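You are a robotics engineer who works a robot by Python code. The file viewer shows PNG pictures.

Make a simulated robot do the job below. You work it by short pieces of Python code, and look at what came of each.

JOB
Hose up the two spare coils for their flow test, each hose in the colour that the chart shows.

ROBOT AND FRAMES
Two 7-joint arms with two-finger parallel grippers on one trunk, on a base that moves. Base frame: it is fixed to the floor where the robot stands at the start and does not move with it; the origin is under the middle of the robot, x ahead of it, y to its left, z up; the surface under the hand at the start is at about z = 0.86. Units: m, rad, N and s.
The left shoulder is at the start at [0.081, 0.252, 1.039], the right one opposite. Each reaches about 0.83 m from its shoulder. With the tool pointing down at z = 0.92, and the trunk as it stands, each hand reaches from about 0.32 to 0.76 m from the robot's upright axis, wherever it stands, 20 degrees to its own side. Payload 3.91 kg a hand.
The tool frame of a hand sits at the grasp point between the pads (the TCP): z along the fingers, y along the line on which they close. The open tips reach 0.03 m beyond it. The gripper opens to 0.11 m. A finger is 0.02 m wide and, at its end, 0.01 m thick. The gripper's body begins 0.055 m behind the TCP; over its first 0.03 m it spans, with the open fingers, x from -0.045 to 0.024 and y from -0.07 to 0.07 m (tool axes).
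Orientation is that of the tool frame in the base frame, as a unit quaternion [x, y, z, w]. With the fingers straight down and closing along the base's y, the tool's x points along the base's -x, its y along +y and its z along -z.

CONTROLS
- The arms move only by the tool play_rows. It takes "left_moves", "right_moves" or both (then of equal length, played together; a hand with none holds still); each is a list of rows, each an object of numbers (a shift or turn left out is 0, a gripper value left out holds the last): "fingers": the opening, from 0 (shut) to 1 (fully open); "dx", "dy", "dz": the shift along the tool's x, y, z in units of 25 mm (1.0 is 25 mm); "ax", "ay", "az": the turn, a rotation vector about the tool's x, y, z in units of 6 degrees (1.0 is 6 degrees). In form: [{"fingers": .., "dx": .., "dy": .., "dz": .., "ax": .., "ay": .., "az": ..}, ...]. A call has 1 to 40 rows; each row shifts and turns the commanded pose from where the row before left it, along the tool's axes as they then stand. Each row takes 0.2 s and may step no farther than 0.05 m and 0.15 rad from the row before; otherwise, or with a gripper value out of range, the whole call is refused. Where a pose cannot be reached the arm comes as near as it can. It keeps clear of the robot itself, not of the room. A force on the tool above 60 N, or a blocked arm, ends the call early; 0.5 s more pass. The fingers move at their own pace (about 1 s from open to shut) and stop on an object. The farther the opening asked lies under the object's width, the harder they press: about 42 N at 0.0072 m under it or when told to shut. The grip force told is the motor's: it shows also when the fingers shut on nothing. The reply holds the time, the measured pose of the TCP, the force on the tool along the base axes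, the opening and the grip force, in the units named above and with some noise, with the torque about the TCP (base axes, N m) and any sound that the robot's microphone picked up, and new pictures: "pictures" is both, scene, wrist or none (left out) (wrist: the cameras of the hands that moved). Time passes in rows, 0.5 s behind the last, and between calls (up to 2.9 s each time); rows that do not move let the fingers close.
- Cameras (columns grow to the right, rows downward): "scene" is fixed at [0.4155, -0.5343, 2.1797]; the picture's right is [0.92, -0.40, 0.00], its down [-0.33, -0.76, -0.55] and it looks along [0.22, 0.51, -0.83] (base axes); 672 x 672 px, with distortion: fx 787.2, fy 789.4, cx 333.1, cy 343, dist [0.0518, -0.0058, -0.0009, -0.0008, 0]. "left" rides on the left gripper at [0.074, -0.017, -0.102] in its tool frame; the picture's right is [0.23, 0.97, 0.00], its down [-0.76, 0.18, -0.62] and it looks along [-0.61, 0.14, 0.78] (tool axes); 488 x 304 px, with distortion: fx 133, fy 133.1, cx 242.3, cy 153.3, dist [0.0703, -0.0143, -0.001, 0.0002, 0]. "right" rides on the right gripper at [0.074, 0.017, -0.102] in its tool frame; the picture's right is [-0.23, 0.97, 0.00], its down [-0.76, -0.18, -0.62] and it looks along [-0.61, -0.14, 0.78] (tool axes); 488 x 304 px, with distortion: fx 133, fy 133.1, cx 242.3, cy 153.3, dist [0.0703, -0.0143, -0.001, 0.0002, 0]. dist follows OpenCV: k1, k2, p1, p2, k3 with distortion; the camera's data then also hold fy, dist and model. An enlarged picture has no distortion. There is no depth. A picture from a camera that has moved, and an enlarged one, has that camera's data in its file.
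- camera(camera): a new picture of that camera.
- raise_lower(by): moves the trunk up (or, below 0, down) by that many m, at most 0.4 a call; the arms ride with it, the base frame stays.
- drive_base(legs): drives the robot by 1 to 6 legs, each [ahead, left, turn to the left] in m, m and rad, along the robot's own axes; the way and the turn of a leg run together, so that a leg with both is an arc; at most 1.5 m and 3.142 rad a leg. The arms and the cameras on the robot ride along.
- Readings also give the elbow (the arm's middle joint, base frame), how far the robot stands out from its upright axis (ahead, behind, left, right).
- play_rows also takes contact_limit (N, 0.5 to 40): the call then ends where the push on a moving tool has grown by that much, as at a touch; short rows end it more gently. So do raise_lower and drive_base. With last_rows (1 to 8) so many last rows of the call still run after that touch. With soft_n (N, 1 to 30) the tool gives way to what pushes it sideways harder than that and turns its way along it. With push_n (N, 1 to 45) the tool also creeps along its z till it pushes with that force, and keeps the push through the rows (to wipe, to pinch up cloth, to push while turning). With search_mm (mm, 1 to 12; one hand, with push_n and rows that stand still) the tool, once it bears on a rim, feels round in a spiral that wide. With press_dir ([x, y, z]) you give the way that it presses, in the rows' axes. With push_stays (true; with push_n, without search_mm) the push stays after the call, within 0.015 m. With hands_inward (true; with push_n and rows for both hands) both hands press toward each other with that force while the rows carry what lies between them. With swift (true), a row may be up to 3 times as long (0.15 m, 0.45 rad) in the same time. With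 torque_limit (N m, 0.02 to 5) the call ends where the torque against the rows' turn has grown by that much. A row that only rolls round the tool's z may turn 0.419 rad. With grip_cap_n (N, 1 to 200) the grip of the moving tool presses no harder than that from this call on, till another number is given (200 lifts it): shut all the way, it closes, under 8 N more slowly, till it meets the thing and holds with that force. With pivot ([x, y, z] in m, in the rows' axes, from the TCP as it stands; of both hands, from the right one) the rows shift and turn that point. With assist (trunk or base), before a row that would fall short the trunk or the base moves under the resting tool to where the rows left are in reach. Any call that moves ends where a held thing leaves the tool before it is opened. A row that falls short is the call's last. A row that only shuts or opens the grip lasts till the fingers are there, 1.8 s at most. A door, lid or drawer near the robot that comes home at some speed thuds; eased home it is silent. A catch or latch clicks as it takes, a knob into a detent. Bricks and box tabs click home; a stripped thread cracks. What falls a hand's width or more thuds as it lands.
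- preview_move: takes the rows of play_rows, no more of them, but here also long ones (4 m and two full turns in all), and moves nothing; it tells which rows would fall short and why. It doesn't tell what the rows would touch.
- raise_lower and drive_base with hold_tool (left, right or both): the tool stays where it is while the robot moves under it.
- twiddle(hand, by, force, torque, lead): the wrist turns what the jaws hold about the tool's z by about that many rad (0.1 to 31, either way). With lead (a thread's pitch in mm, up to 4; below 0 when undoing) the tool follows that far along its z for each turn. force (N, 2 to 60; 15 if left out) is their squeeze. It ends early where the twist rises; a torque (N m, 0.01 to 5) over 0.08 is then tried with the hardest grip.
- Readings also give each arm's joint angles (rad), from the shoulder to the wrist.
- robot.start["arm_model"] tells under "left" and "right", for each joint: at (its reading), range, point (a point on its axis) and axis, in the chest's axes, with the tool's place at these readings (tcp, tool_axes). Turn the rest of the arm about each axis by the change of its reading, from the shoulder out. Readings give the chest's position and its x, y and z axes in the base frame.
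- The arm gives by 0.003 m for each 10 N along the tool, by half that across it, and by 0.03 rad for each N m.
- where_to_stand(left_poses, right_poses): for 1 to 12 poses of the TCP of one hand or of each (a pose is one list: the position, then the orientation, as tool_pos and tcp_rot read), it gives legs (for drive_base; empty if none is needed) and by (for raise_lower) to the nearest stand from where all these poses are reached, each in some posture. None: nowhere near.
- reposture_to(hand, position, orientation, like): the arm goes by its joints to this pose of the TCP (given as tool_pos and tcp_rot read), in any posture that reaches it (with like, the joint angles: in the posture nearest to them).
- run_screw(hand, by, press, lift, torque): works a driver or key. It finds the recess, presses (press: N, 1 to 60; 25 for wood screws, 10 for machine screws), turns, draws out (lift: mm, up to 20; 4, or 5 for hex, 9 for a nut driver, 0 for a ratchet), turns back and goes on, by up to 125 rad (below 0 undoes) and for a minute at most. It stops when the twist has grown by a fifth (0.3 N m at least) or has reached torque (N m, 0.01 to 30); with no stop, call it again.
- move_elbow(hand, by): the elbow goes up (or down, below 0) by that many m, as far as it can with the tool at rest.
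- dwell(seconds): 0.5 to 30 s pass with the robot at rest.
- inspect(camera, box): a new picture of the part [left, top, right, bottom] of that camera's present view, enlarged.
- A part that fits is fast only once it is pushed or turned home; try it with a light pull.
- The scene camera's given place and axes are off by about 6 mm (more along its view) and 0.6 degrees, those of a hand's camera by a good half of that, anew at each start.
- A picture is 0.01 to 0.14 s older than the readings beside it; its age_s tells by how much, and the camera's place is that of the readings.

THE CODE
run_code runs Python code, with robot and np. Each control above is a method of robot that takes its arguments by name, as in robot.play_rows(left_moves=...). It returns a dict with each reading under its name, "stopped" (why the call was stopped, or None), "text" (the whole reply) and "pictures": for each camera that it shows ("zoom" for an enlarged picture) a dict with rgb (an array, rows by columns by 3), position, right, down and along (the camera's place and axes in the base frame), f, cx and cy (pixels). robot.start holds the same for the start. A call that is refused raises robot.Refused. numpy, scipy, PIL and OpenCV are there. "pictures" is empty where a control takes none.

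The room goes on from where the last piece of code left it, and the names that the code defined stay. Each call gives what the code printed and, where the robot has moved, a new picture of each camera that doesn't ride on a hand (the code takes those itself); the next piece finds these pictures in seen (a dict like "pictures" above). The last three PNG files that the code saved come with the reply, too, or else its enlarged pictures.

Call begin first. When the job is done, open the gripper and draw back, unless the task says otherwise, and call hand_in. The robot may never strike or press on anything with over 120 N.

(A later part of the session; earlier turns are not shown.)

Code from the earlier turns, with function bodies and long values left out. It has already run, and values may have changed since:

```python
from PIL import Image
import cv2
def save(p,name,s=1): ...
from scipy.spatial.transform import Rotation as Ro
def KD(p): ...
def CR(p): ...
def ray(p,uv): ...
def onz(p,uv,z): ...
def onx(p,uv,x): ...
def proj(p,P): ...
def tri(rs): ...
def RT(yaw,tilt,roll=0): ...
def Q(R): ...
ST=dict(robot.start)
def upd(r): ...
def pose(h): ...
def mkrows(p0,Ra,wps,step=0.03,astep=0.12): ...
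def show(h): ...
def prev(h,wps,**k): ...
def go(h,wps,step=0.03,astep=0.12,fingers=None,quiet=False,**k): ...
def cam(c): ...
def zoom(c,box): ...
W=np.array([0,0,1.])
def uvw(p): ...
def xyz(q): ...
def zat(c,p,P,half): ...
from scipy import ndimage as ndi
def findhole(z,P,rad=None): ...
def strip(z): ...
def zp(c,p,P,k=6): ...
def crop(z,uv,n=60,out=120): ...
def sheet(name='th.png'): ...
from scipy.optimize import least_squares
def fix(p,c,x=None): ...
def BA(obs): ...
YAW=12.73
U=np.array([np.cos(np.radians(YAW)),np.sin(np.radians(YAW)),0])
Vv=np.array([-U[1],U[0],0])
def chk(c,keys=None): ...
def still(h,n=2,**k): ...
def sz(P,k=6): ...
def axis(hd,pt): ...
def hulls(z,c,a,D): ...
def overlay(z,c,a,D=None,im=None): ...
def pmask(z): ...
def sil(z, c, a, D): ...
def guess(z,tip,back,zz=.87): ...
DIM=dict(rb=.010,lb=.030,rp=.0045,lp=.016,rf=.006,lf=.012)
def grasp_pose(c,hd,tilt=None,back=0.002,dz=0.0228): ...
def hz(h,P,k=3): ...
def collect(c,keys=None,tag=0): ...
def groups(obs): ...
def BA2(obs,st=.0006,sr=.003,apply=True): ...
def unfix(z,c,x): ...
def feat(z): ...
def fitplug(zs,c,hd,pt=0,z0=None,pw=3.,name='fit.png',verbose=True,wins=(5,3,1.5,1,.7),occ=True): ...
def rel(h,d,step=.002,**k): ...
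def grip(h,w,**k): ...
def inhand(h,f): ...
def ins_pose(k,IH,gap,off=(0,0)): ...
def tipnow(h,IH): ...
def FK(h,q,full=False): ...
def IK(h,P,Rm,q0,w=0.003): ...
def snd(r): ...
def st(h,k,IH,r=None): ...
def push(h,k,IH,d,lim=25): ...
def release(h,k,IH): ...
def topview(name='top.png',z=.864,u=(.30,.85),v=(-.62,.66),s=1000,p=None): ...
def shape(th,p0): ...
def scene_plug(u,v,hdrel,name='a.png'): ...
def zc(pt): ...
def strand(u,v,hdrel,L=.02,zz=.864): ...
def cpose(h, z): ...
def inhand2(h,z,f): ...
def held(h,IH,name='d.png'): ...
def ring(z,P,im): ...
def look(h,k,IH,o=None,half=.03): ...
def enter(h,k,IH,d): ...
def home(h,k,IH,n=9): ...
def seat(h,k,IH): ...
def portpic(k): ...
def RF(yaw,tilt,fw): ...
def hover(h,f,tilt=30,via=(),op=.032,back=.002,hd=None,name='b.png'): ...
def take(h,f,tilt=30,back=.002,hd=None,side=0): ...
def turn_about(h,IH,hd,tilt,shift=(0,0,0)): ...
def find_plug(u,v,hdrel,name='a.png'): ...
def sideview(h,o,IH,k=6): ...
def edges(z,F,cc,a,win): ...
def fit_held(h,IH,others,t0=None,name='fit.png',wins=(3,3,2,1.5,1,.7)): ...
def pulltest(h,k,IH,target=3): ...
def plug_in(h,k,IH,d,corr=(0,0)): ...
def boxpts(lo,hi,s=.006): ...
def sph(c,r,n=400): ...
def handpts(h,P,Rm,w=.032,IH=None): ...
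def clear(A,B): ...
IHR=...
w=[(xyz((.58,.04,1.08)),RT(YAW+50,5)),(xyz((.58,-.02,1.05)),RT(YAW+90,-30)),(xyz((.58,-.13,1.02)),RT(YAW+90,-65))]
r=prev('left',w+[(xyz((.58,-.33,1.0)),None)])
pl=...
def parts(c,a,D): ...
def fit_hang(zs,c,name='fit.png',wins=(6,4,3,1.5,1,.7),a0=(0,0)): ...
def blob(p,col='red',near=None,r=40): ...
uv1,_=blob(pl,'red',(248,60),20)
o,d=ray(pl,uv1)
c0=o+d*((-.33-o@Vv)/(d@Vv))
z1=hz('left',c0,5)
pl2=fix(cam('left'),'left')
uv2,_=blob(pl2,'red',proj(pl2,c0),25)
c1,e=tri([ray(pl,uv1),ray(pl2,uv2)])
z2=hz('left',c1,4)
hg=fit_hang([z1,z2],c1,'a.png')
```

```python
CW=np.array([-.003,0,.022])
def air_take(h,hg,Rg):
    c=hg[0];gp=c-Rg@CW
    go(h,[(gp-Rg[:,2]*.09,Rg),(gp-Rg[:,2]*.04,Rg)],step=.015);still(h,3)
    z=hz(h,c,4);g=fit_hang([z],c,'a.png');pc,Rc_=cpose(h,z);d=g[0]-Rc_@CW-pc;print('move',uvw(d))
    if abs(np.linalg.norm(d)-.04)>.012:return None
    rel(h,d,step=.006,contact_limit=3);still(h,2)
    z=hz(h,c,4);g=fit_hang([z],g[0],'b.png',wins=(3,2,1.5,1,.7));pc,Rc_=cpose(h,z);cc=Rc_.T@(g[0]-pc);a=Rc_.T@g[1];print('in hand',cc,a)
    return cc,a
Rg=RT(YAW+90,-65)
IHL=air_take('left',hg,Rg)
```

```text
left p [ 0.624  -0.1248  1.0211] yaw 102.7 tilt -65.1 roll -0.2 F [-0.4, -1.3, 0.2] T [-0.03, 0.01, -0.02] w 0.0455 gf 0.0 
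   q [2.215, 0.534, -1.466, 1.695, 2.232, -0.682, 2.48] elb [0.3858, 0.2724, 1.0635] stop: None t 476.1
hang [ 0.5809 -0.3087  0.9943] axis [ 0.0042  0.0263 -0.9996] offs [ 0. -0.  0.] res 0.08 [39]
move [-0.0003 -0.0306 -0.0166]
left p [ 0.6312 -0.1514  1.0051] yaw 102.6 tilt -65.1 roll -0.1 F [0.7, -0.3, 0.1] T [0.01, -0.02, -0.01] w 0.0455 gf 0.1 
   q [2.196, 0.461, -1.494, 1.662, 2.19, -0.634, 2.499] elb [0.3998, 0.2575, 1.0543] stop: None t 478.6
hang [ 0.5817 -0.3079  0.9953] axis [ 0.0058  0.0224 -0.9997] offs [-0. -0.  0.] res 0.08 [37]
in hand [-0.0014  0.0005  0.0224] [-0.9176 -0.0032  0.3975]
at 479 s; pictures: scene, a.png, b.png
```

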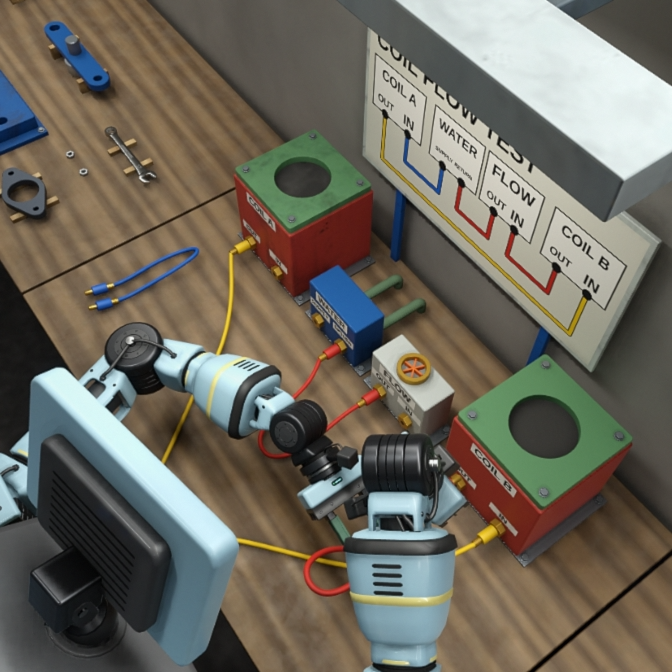

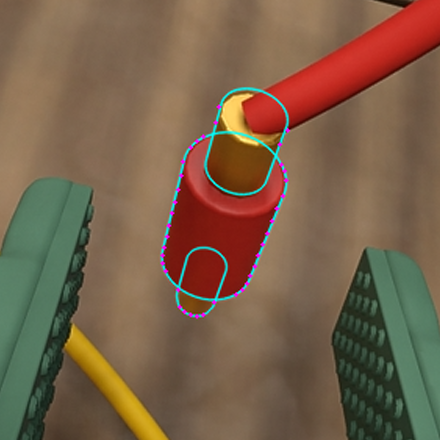

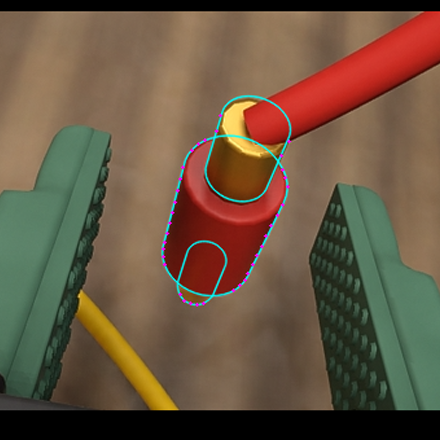

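```python
grip('left',0,grip_cap_n=200)
IHL=(IHL[0]*[1,0,1],IHL[1]*[1,0,1]/np.linalg.norm(IHL[1]*[1,0,1]));held('left',IHL)
def seg(p0,Ra,p1,R1,n):
    return mkrows(p0,Ra,[(p1,R1)],step=np.linalg.norm(np.array(p1)-p0)/(n-.01)+1e-9,astep=np.linalg.norm(Ro.from_matrix(Ra.T@R1).as_rotvec())/(n-.01)+1e-9)
def rows2(wl,wr,step=.012,astep=.07):
    cur={h:pose(h) for h in('left','right')};out={'left':[],'right':[]};mind=[]
    for a,b in zip(wl,wr):
        tg={'left':a,'right':b};n=1
        for h in tg:
            n=max(n,int(np.ceil(max(np.linalg.norm(tg[h][0]-cur[h][0])/step,np.linalg.norm(Ro.from_matrix(cur[h][1].T@tg[h][1]).as_rotvec())/astep))))
        for t in np.linspace(0,1,6)[1:]:
            P={h:handpts(h,cur[h][0]+t*(tg[h][0]-cur[h][0]),cur[h][1]@Ro.from_rotvec(t*Ro.from_matrix(cur[h][1].T@tg[h][1]).as_rotvec()).as_matrix(),.02) for h in tg}
            mind.append(round(float(clear(P['left'],P['right'])),3))
        for h in tg:
            r=seg(*cur[h],*tg[h],n);r+=[dict(dx=0)]*(n-len(r));out[h]+=r[:n];cur[h]=tg[h]
    return out,mind
def go2(wl,wr,minc=.02,**k):
    for h,w in(('left',wl),('right',wr)):
        if 'every row' not in prev(h,w)['text']:return False
    out,mind=rows2(wl,wr,**k);print('clearance',mind)
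    if min(mind)<minc:return False
    for i in range(0,len(out['left']),40):
        r=upd(robot.play_rows(left_moves=out['left'][i:i+40],right_moves=out['right'][i:i+40]))
        if r['stopped'] or 'short' in r['text']:print(r['text'][-400:]);break
    show('left');show('right');return True
wl=[(xyz((.60,-.16,1.02)),Rg),(xyz((.62,-.11,1.02)),RT(YAW+60,-15)),(xyz((.63,-.10,1.0)),RT(YAW+5,20)),(xyz((.64,-.11,.97)),RT(YAW-35,25))]
wr=[(xyz((.65,-.35,1.14)),RT(YAW,25)),(xyz((.65,-.35,1.06)),RT(YAW,25)),(xyz((.65,-.34,1.0)),RT(YAW+10,25)),(xyz((.64,-.32,.97)),RT(YAW+25,25))]
ok=go2(wl,wr)
```

```text
left p [ 0.6313 -0.1511  1.0054] yaw 102.8 tilt -65.3 roll -0.1 F [0.4, 0.1, 0.0] T [-0.02, 0.01, -0.02] w 0.0188 gf 42.3 
   q [2.196, 0.461, -1.492, 1.662, 2.19, -0.634, 2.499] elb [0.3998, 0.2575, 1.0543] stop: None t 480.2
every row is in reach
every row is in reach
clearance [0.11, 0.116, 0.127, 0.143, 0.162, 0.146, 0.132, 0.119, 0.107, 0.097, 0.094, 0.097, 0.099, 0.099, 0.1, 0.091, 0.084, 0.078, 0.075, 0.073]
left p [0.6473 0.0334 0.9701] yaw -22.1 tilt 25.0 roll 0.3 F [-0.5, -2.0, -0.7] T [0.0, -0.03, -0.01] w 0.0186 gf 41.3 
   q [2.396, 0.593, -1.597, 1.723, 1.559, -1.274, 0.553] elb [0.3648, 0.2878, 1.1118] stop: None t 491.9
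right p [ 0.6944 -0.1708  0.9716] yaw 38.0 tilt 24.8 roll 0.1 F [0.7, 0.9, -0.7] T [-0.01, 0.0, -0.13] w 0.0183 gf 41.7 
   q [2.409, 0.581, -1.607, 1.735, 1.511, -1.312, 0.744] elb [0.5434, -0.5156, 1.1167] stop: None t 491.9
at 492 s; pictures: scene, d.png
```

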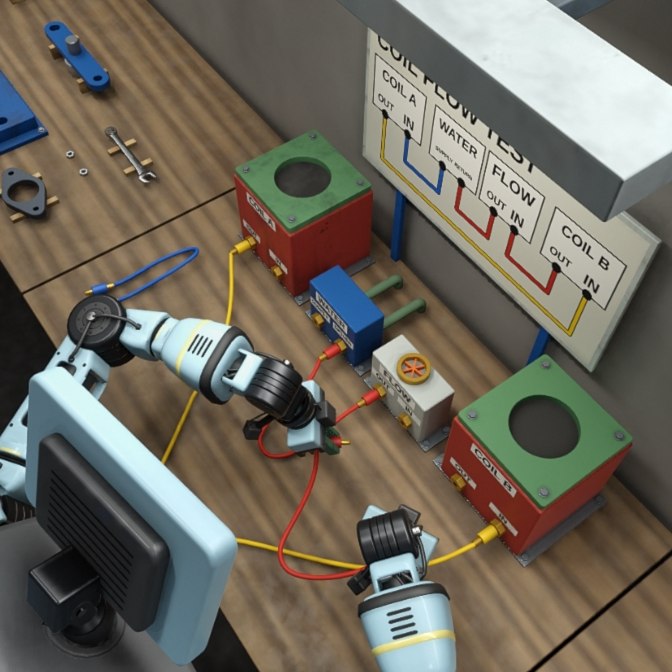

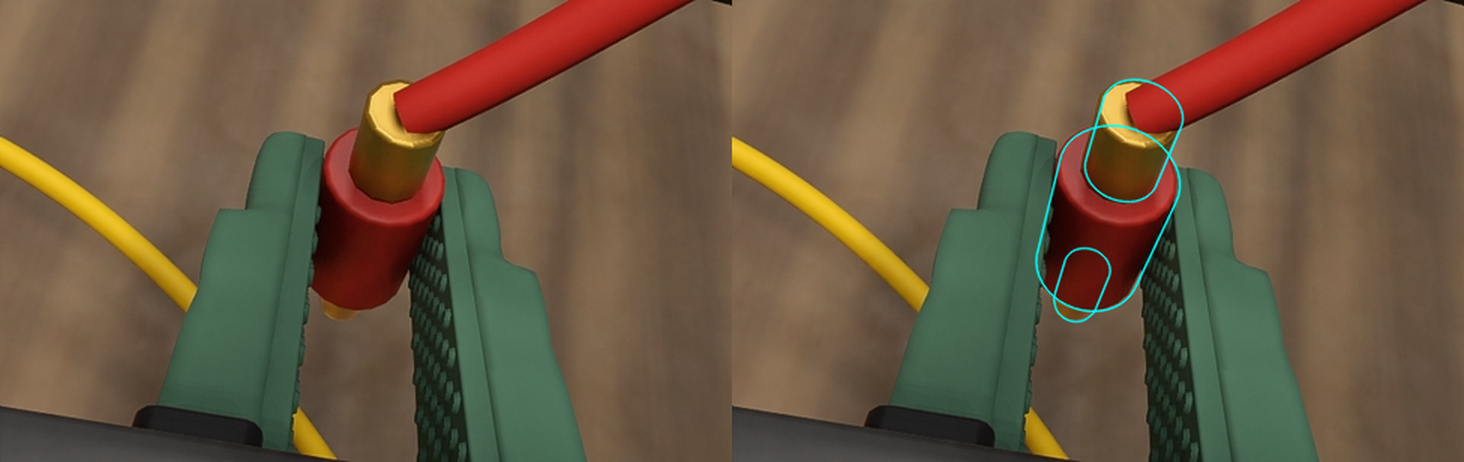

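```python
still('left');still('right')
IHR=fit_held('right',IHR,['left'],name='a.png')
IHL=fit_held('left',IHL,['right'],name='b.png')
p1,R1=ins_pose('BO',IHR,.035)
ok=go2([(xyz((.66,-.10,.96)),RT(YAW-20,25)),(xyz((.68,-.10,.96)),RT(YAW-15,25))],[(p1-U*.03+W*.01,R1),(p1,R1)])
if ok:
    p1,R1=ins_pose('BO',IHR,.012)
    go('right',[(p1,R1)],step=.005,contact_limit=4);still('right');show('right')
    zs=look('right','BO',IHR,'left')
```

```text
right in hand [-0.0037 -0.0013  0.029 ] tilt 25.4 offs [-0.0055 -0.0038  0.0058] res 0.18 [22, 29]
left in hand [-0.0006 -0.0007  0.0205] tilt 24.8 offs [ 0.0022  0.0009 -0.0018] res 0.07 [22, 28]
every row is in reach
every row is in reach
clearance [0.066, 0.062, 0.056, 0.049, 0.042, 0.042, 0.042, 0.042, 0.042, 0.042]
left p [0.6851 0.0535 0.9609] yaw -2.7 tilt 24.6 roll 0.0 F [-1.1, -0.5, -0.5] T [0.03, 0.01, 0.05] w 0.0183 gf 42.2 
   q [2.389, 0.513, -1.66, 1.583, 1.466, -1.299, 0.836] elb [0.3787, 0.2663, 1.1184] stop: None t 495.5
right p [ 0.7497 -0.1219  0.9295] yaw 12.7 tilt 25.3 roll -0.0 F [0.5, 1.0, -1.0] T [0.05, 0.0, -0.08] w 0.0183 gf 42.1 
   q [2.342, 0.316, -1.702, 1.412, 1.367, -1.33, 1.134] elb [0.5586, -0.4264, 1.1111] stop: None t 495.5
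right p [ 0.7741 -0.1168  0.9301] yaw 12.7 tilt 25.3 roll -0.0 F [-0.5, 0.6, -0.5] T [-0.01, -0.04, -0.09] w 0.0183 gf 41.9 
   q [2.323, 0.274, -1.689, 1.283, 1.374, -1.316, 1.047] elb [0.56, -0.4152, 1.1042] stop: None t 497.0
right p [ 0.7741 -0.117   0.9302] yaw 12.7 tilt 25.3 roll -0.0 F [0.0, 0.2, -0.8] T [0.02, -0.01, -0.04] w 0.0183 gf 42.2 
   q [2.325, 0.274, -1.689, 1.285, 1.374, -1.316, 1.049] elb [0.56, -0.4152, 1.1042] stop: None t 497.4
tip-port reading [-11.2  -0.7   0.3] by cam place [-10.3  -0.4   0.3]
at 497 s; pictures: scene, a.png, b.png, look.png
```

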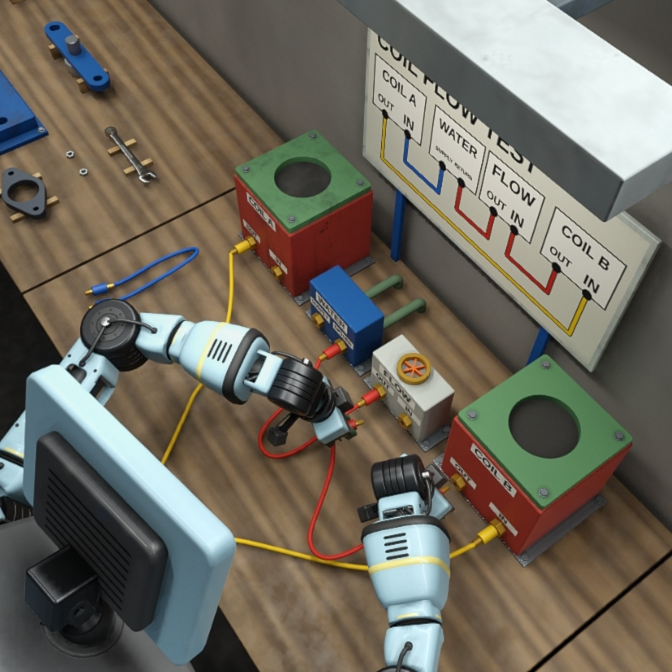

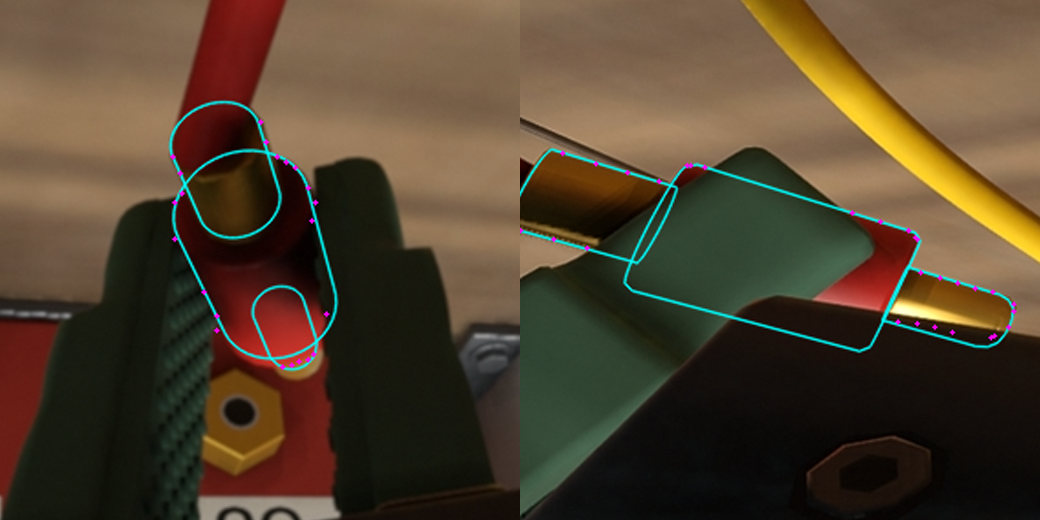

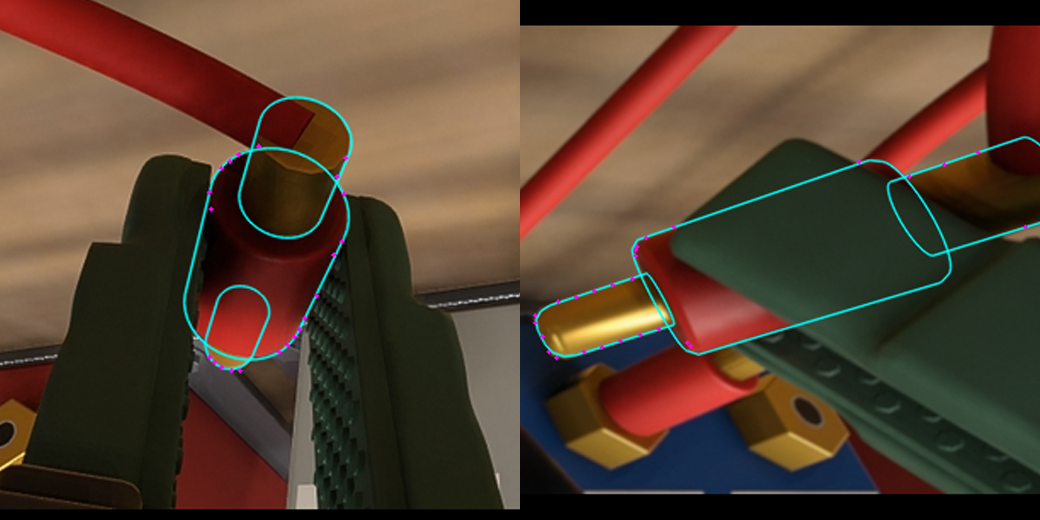

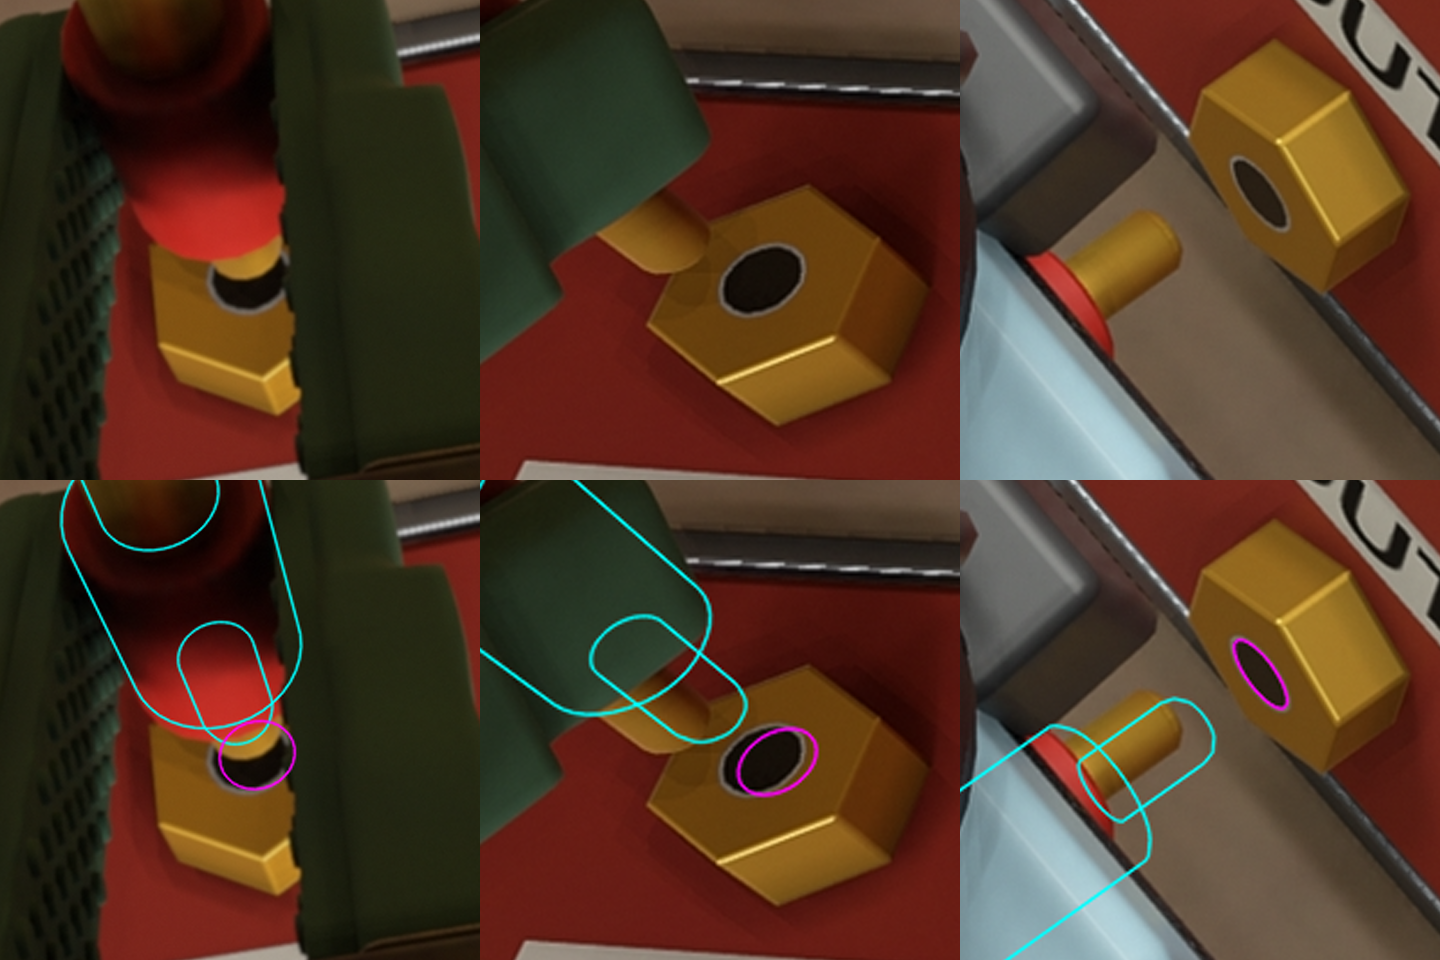

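```python
t=np.radians(25.5);IHR=(np.array([-.002,-.0002,.024]),np.array([-np.cos(t),0,np.sin(t)]))
p1,R1=ins_pose('BO',IHR,.011)
go('right',[(p1,R1)],step=.005,contact_limit=4);still('right');show('right')
zs=look('right','BO',IHR,'left')
```

```text
right p [ 0.7781 -0.115   0.9271] yaw 12.7 tilt 25.3 roll -0.0 F [-0.2, 0.8, -0.4] T [0.0, -0.02, -0.04] w 0.0183 gf 41.9 
   q [2.314, 0.265, -1.689, 1.258, 1.37, -1.309, 1.033] elb [0.5609, -0.4098, 1.1] stop: None t 498.2
right p [ 0.7779 -0.1149  0.9272] yaw 12.7 tilt 25.3 roll -0.0 F [-0.6, 0.3, -0.3] T [-0.02, -0.02, -0.08] w 0.0183 gf 41.8 
   q [2.314, 0.265, -1.689, 1.26, 1.37, -1.309, 1.035] elb [0.5641, -0.411, 1.0993] stop: None t 498.7
tip-port reading [-10.7   1.6   1. ] by cam place [-9.3  1.  -0.5]
at 499 s; pictures: scene, look.png
```

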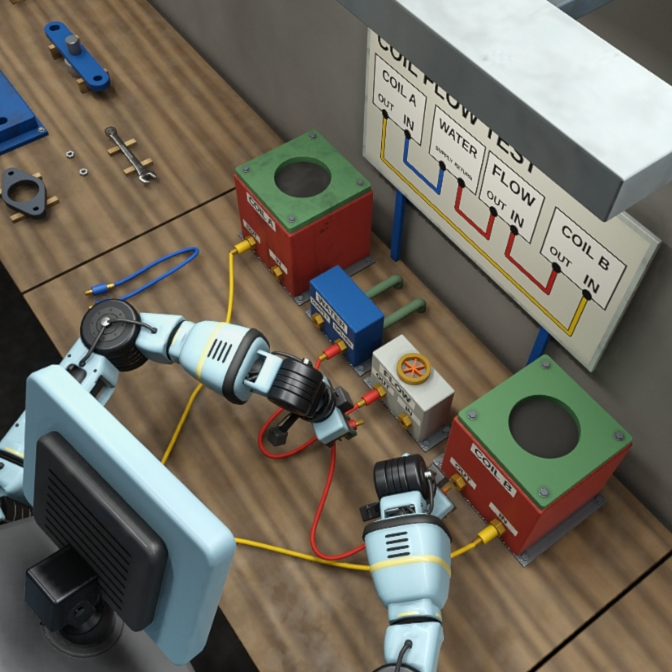

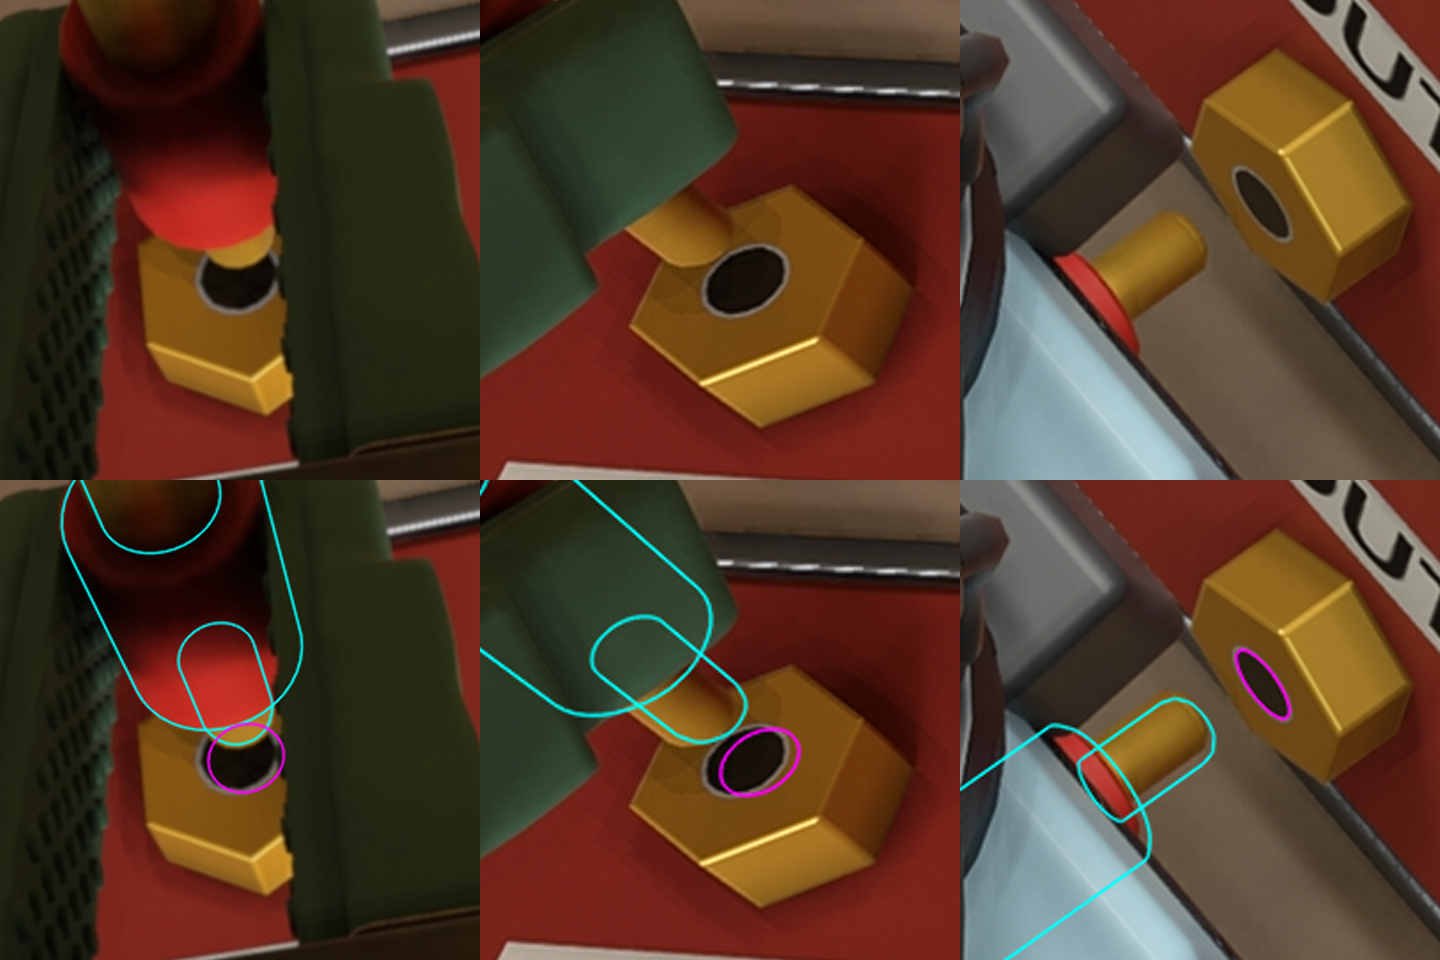

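```python
ok=plug_in('right','BO',IHR,.016,(-.0022,0))
zs=look('right','BO',IHR,'left')
```

```text
right p [ 0.7779 -0.1181  0.926 ] yaw 12.7 tilt 25.3 roll -0.0 F [0.0, 1.1, -0.3] T [0.02, 0.03, -0.05] w 0.0183 gf 41.9 
   q [2.314, 0.269, -1.689, 1.262, 1.368, -1.307, 1.033] elb [0.5596, -0.4139, 1.0992] stop: None t 499.6
right p [ 0.7924 -0.1135  0.9259] yaw 12.8 tilt 25.2 roll 0.1 F [-2.2, -0.7, -1.6] T [0.0, 0.02, -0.1] w 0.0183 gf 42.1 
   q [2.3, 0.236, -1.679, 1.171, 1.375, -1.3, 0.974] elb [0.5614, -0.401, 1.0947] stop: None t 501.5
tip-port [ 3.7 -0.1 -0.4] F uvw [-2.3 -0.2 -1.6] T [ 0.    0.02 -0.1 ] []
tip-port [ 7.7 -1.4 -1.3] F uvw [-4.   1.3 -2.4] T [ 0.01  0.12 -0.07] []
tip-port [9.5 0.6 0.1] F uvw [-5.2  0.9 -1.4] T [-0.01  0.09 -0.05] []
tip-port [10.  -1.5  0.3] F uvw [-10.5  -0.1  -0.7] T [ 0.02  0.18 -0.07] []
tip-port [11.5 -0.4 -0.7] F uvw [-14.2  -1.5  -0.8] T [ 0.01  0.26 -0.04] []
tip-port [15.4 -0.4 -0.3] F uvw [-11.3  -0.6  -1.2] T [-0.    0.26 -0.11] ['heard: snap']
tip-port [15.7 -0.3 -0.2] F uvw [-20.1  -1.9  -2.1] T [-0.01  0.29 -0.16] []
snap True
tip-port [15.7 -0.3 -0.2] F uvw [-21.6  -1.1  -3.3] T [-0.03  0.27 -0.09] []
tip-port [15.7 -0.3 -0.3] F uvw [-16.9  -0.2  -2.4] T [-0.05  0.33 -0.11] []
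tip-port [15.7 -0.4 -0.3] F uvw [-7.3  0.8 -1.8] T [ 0.02  0.16 -0.09] []
tip-port [15.7 -0.4 -0.2] F uvw [-3.4  2.2 -0.3] T [0.05 0.03 0.02] []
tip-port [15.7 -0.3 -0.2] F uvw [ 0.1  1.3 -2.1] T [ 0.05 -0.   -0.01] []
tip-port [15.7 -0.2 -0.2] F uvw [ 1.1  1.8 -1.6] T [0.07 0.04 0.01] []
tip-port [15.7 -0.4 -0.3] F uvw [ 3.3  1.6 -2.1] T [ 0.04 -0.03  0.02] []
tip-port reading [15.7 -0.4 -0.3] by cam place [16.8 -1.2  0.5]
at 510 s; pictures: scene, look.png
```

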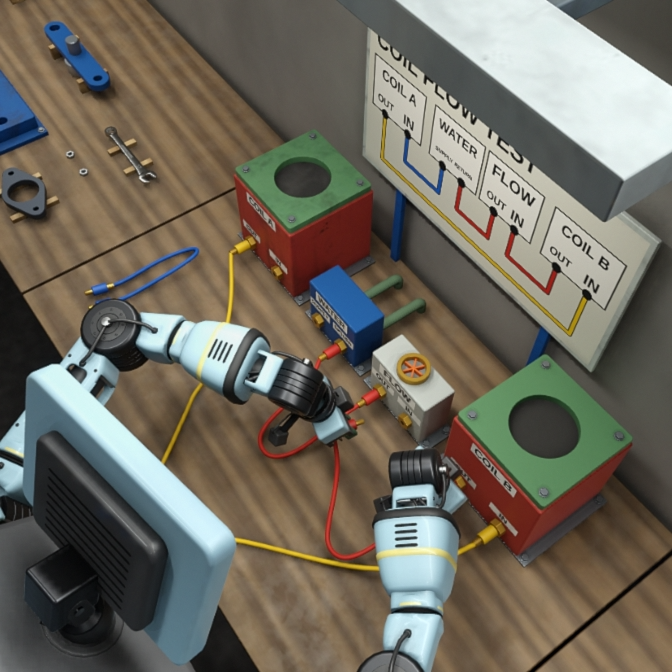

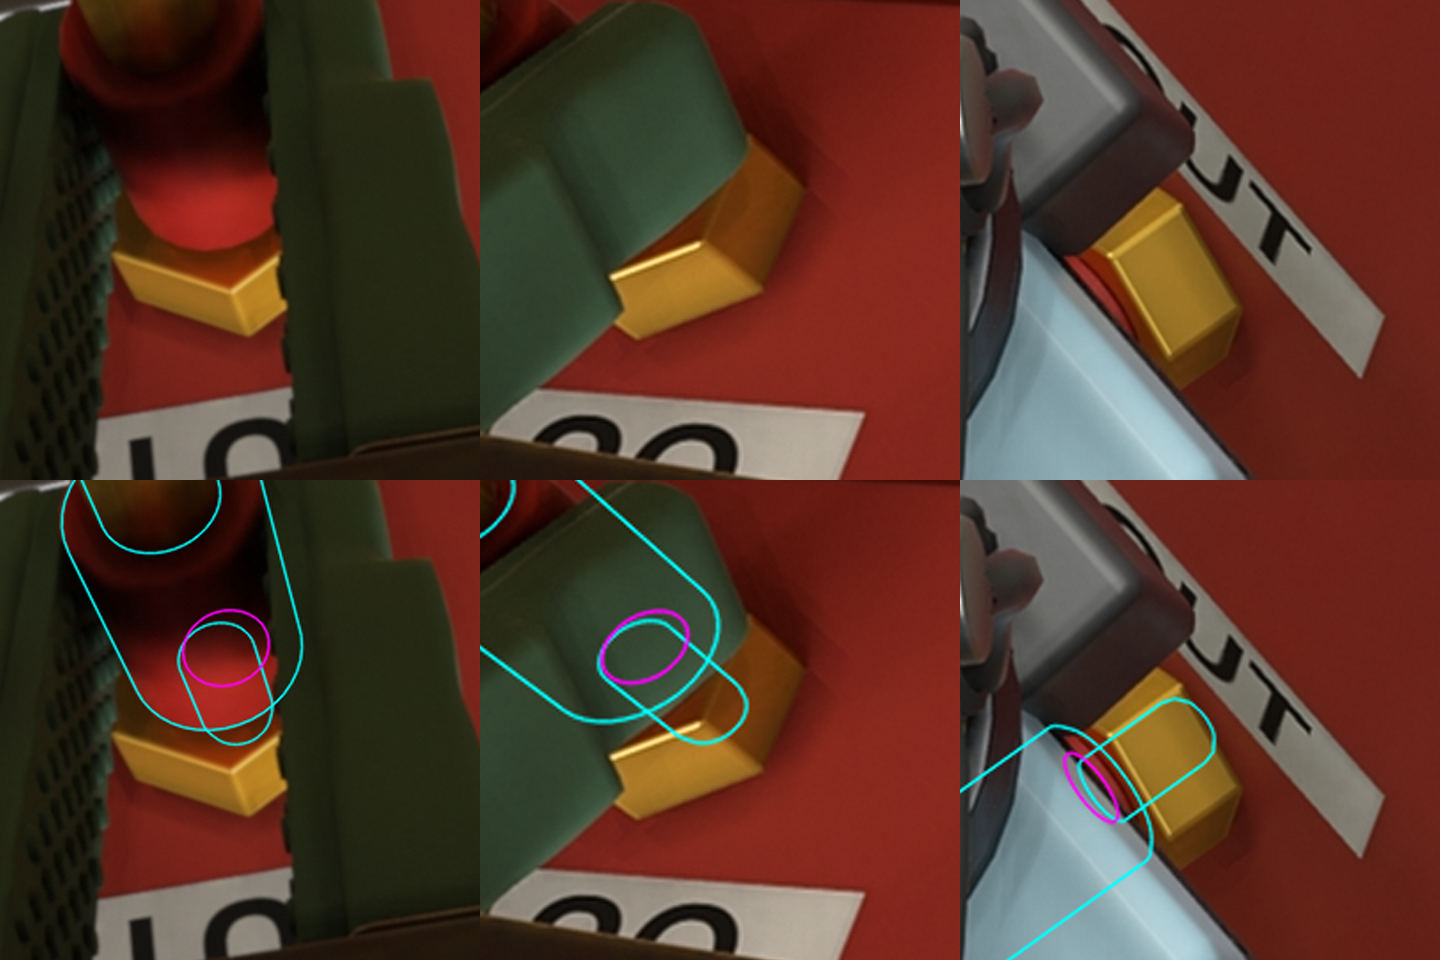

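```python
release('right','BO',IHR)
go('right',[(xyz((.60,-.58,1.10)),RT(YAW,26))])
t=np.radians(24.5);IHL=(np.array([-.001,-.0005,.0215]),np.array([-np.cos(t),0,np.sin(t)]))
p1,R1=ins_pose('FI',IHL,.035)
w=[(p1-U*.02+W*.01,R1),(p1,R1)]
r=prev('left',w+[(p1+U*.065,R1)])
if 'every row' in r['text']:
    go('left',w,step=.012,astep=.08)
    p1,R1=ins_pose('FI',IHL,.012)
    go('left',[(p1,R1)],step=.005,contact_limit=4);still('left');show('left')
    zs=look('left','FI',IHL)
```

```text
right p [ 0.804  -0.1112  0.9258] yaw 13.0 tilt 25.7 roll 0.1 F [-0.7, 2.0, -3.8] T [-0.02, 0.01, 0.0] w 0.0183 gf 42.2 
   q [2.297, 0.213, -1.688, 1.108, 1.384, -1.279, 0.937] elb [0.559, -0.3921, 1.0939] stop: None t 510.4
tip-port [15.7 -0.3 -0.2] F uvw [-0.2  2.1 -3.8] T [-0.02  0.01  0.  ] 
right p [ 0.8059 -0.1124  0.925 ] yaw 13.0 tilt 25.7 roll 0.1 F [0.2, -0.8, 0.2] T [0.0, -0.02, 0.02] w 0.0365 gf 0.0 
   q [2.297, 0.211, -1.686, 1.105, 1.384, -1.281, 0.934] elb [0.559, -0.3921, 1.0939] stop: None t 511.3
right p [ 0.7505 -0.1252  1.0178] yaw 13.0 tilt 25.7 roll 0.1 F [-0.5, 0.0, -0.2] T [0.01, 0.01, -0.04] w 0.0365 gf 0.1 
   q [2.436, 0.304, -1.59, 1.333, 1.442, -1.466, 1.035] elb [0.553, -0.4254, 1.1421] stop: None t 513.8
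right p [ 0.7121 -0.4325  1.0987] yaw 12.3 tilt 25.8 roll 0.4 F [0.2, -0.3, -0.5] T [0.02, 0.03, 0.03] w 0.0365 gf 0.1 
   q [2.611, 1.077, -1.48, 1.74, 1.595, -1.663, 0.67] elb [0.4534, -0.6603, 1.1291] stop: None t 516.5
every row is in reach
left p [0.722  0.0211 0.9249] yaw 12.2 tilt 24.5 roll -0.3 F [-0.1, 0.4, -0.1] T [-0.01, 0.0, 0.01] w 0.0183 gf 41.7 
   q [2.335, 0.321, -1.691, 1.388, 1.377, -1.332, 1.098] elb [0.4166, 0.213, 1.0995] stop: None t 518.1
left p [0.7492 0.0287 0.9233] yaw 13.2 tilt 24.5 roll 0.2 F [1.2, 0.3, 0.1] T [0.01, 0.0, 0.03] w 0.0183 gf 42.3 
   q [2.316, 0.264, -1.684, 1.237, 1.377, -1.325, 1.021] elb [0.4247, 0.1946, 1.0997] stop: None t 519.8
left p [0.7491 0.0286 0.9232] yaw 13.1 tilt 24.5 roll 0.2 F [-0.6, -0.7, 0.4] T [0.0, -0.01, -0.01] w 0.0183 gf 41.9 
   q [2.316, 0.264, -1.684, 1.237, 1.377, -1.325, 1.021] elb [0.4247, 0.1946, 1.0997] stop: None t 520.2
tip-port reading [-9.4  0.9 -1.2] by cam place [-10.4  -0.6  -0.1]
at 520 s; pictures: scene, look.png
```

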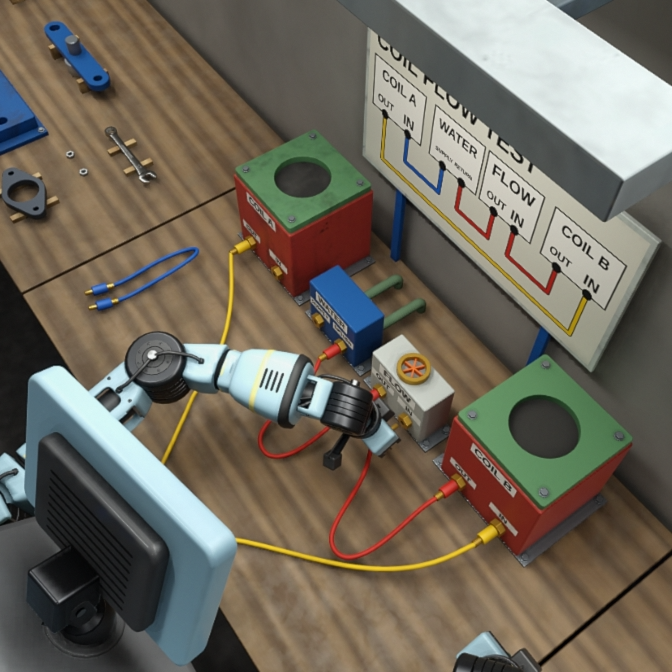

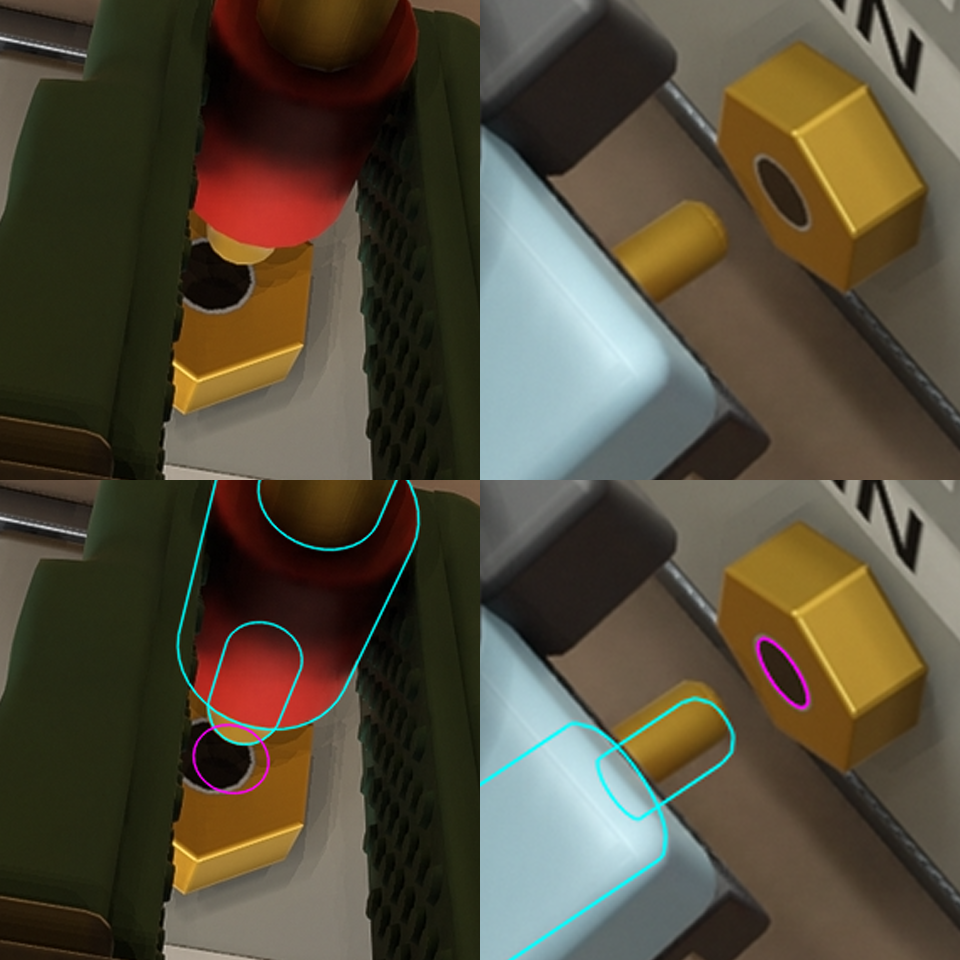

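```python
ok=plug_in('left','FI',IHL,.016,(-.0017,0))
zs=look('left','FI',IHL)
```

```text
left p [0.7498 0.0281 0.9232] yaw 13.2 tilt 24.5 roll 0.2 F [-0.7, -0.7, -0.8] T [0.02, 0.01, 0.01] w 0.0183 gf 41.8 
   q [2.314, 0.26, -1.682, 1.234, 1.377, -1.326, 1.021] elb [0.4242, 0.1972, 1.0964] stop: None t 520.8
left p [0.7626 0.0293 0.9255] yaw 13.1 tilt 24.5 roll 0.1 F [-2.6, -0.8, 1.0] T [0.01, 0.03, 0.02] w 0.0183 gf 41.8 
   q [2.314, 0.225, -1.698, 1.145, 1.401, -1.306, 0.967] elb [0.4308, 0.1859, 1.0988] stop: None t 522.6
tip-port [ 4.  -1.4  1.1] F uvw [-2.7 -0.2  1. ] T [0.02 0.03 0.02] []
tip-port [ 6.7 -1.4  0.2] F uvw [-3.6  0.2 -1.2] T [-0.02  0.14  0.03] []
tip-port [10.7 -0.1  0.8] F uvw [-6.5 -0.3 -1.1] T [-0.    0.12  0.03] []
tip-port [11.8 -0.8  1.2] F uvw [-11.7   0.3  -1.3] T [0.02 0.23 0.06] []
tip-port [11.4 -0.6  0.3] F uvw [-15.5   2.   -1.4] T [0.06 0.36 0.09] []
tip-port [16.4 -1.1  0.5] F uvw [-13.7   1.2  -0.9] T [-0.01  0.27  0.  ] ['heard: snap']
tip-port [16.4 -1.2  0.3] F uvw [-21.9   3.9  -2.3] T [0.09 0.29 0.04] []
snap True
tip-port [16.5 -1.1  0.4] F uvw [-26.2   4.8  -1.3] T [0.07 0.32 0.07] []
tip-port [16.5 -1.2  0.5] F uvw [-18.4   2.9  -1.7] T [0.03 0.29 0.01] []
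tip-port [16.5 -1.2  0.6] F uvw [-10.1   1.2  -1.6] T [0.03 0.18 0.04] []
tip-port [16.4 -1.3  0.5] F uvw [-1.4  0.1 -0.4] T [ 0.02  0.07 -0.01] []
tip-port [16.5 -1.3  0.6] F uvw [ 3.6 -0.4  0.2] T [-0.   -0.06  0.04] []
tip-port reading [16.5 -1.3  0.6] by cam place [15.1 -1.7  0.4]
at 530 s; pictures: scene, look.png
```

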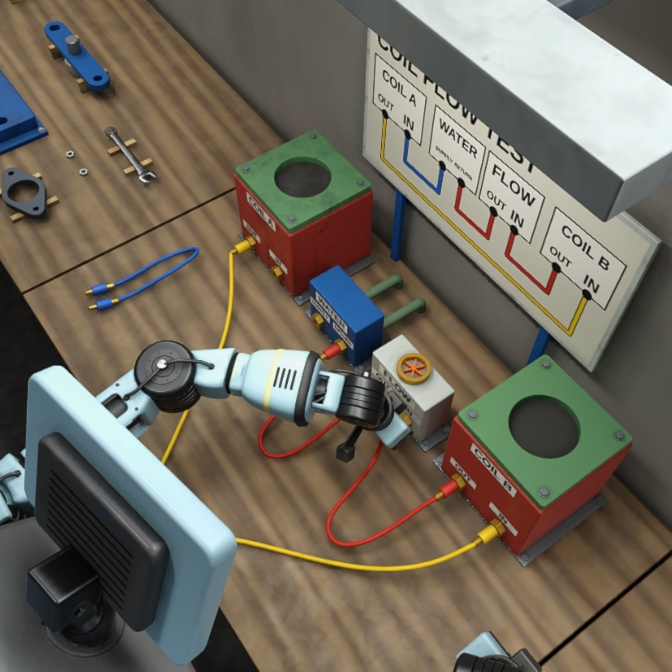

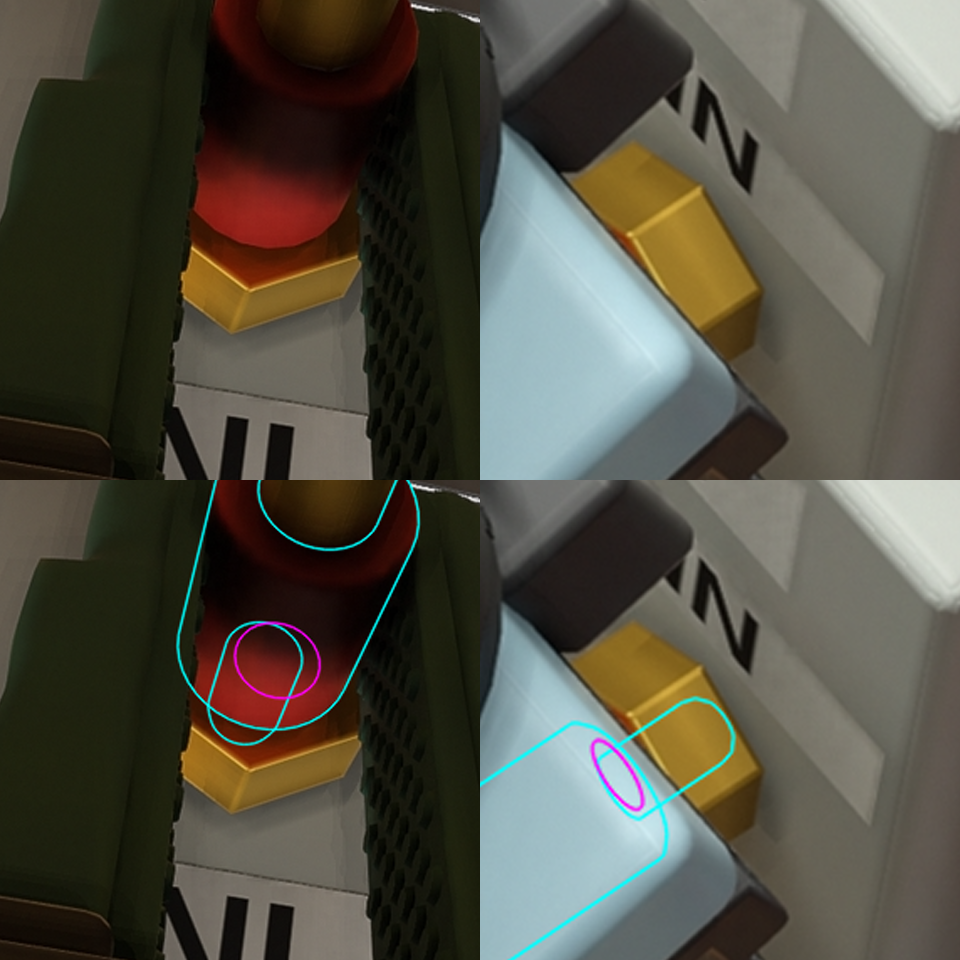

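```python
release('left','FI',IHL)
go('left',[(xyz((.55,.10,1.14)),RT(YAW,28))])
go('right',[(xyz((.55,-.46,1.12)),RT(YAW,26))])
fB=find_plug(.485,.493,172,'a.png');fB2=find_plug(.473,.453,170,'b.png')
r=upd(robot.drive_base(legs=[[0,.80,0]]));print(r['stopped'],ST['robot x, y, heading'],uvw(ST['robot x, y, heading'][:2]+[0]));show('right');show('left')
gp,gR=grasp_pose([fB[0][0],fB[0][1],.8703],fB[1],28,.002,.0222)
via=[(xyz((.55,.38,1.06)),RT(YAW+60,22)),(xyz((.53,.44,1.01)),RT(YAW+120,25))]
s,e=IK('right',gp,gR,np.array([2.3,.3,-1.8,1.3,2.2,-1.8,-2]));print(s,e,uvw(FK('right',s,True)[2][3]))
prev('right',via+[(gp+W*.11,gR),(gp+W*.03,gR),(gp,gR),(gp+W*.06,gR),(xyz((.54,.53,1.02)),RT(YAW+110,25)),(xyz((.60,.53,1.12)),RT(YAW+50,25)),(xyz((.66,.48,1.2)),RT(YAW,25))])
```

```text
left p [0.7747 0.0321 0.9249] yaw 13.2 tilt 24.7 roll 0.3 F [-1.7, 0.3, -1.4] T [0.02, -0.03, 0.0] w 0.0183 gf 41.8 
   q [2.3, 0.194, -1.681, 1.066, 1.398, -1.304, 0.92] elb [0.4319, 0.1735, 1.0932] stop: None t 530.7
tip-port [16.4 -1.2  0.6] F uvw [-1.6  0.7 -1.4] T [ 0.01 -0.03  0.  ] 
left p [0.7749 0.032  0.925 ] yaw 13.2 tilt 24.7 roll 0.3 F [0.0, -0.1, 0.6] T [-0.01, -0.01, 0.01] w 0.0365 gf 0.1 
   q [2.3, 0.195, -1.681, 1.068, 1.398, -1.306, 0.922] elb [0.4362, 0.1722, 1.091] stop: None t 531.6
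left p [0.7212 0.0214 1.0173] yaw 13.2 tilt 24.8 roll 0.3 F [0.3, 0.2, 0.0] T [0.02, 0.04, 0.01] w 0.0365 gf 0.1 
   q [2.471, 0.284, -1.625, 1.295, 1.487, -1.468, 1.025] elb [0.4142, 0.2028, 1.1433] stop: None t 534.0
left p [0.5177 0.2191 1.1388] yaw 12.4 tilt 27.6 roll -0.1 F [0.2, -1.4, 0.5] T [0.05, 0.02, -0.01] w 0.0365 gf 0.2 
   q [2.717, 1.03, -1.433, 1.876, 1.679, -1.754, 0.855] elb [0.2205, 0.3694, 1.1517] stop: None t 536.6
right p [ 0.6374 -0.3267  1.1195] yaw 12.8 tilt 26.2 roll -0.0 F [0.1, 1.0, -0.2] T [-0.02, -0.01, 0.03] w 0.0365 gf 0.0 
   q [2.684, 0.897, -1.431, 1.929, 1.682, -1.737, 1.04] elb [0.475, -0.6137, 1.1633] stop: None t 538.2
plug [0.3685 0.5862 0.871 ] uvw [0.4887 0.4906 0.871 ] hd 174.5 (rel 161.8) pitch 1.9 medres 0.00 [7]
plug [0.3577 0.5349 0.871 ] uvw [0.4668 0.4429 0.871 ] hd 136.2 (rel 123.5) pitch 2.8 medres 0.00 [6]
None [-0.0687, 0.5693, 0.216] [0.0584 0.5704 0.    ]
right p [0.468  0.4315 1.1198] yaw 12.3 tilt 26.3 roll -0.2 F [0.0, 0.3, 0.4] T [0.02, 0.02, 0.0] w 0.0365 gf 0.1 
   q [2.684, 0.899, -1.431, 1.929, 1.682, -1.737, 1.038] elb [0.3069, 0.1423, 1.1636] stop: None t 545.3
left p [0.3508 0.9809 1.1384] yaw 12.0 tilt 27.6 roll -0.1 F [0.8, 0.2, 0.2] T [0.03, -0.01, -0.01] w 0.0365 gf 0.0 
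   q [2.721, 1.028, -1.433, 1.873, 1.679, -1.758, 0.855] elb [0.0586, 1.127, 1.1516] stop: None t 545.3
[ 2.3322  0.4768 -1.7534  1.6784  2.2064 -1.5074 -1.6977] 3.7599725729950375e-05 [0.44   0.1884 1.0914]
every row is in reach
at 545 s; pictures: scene, a.png, b.png
```

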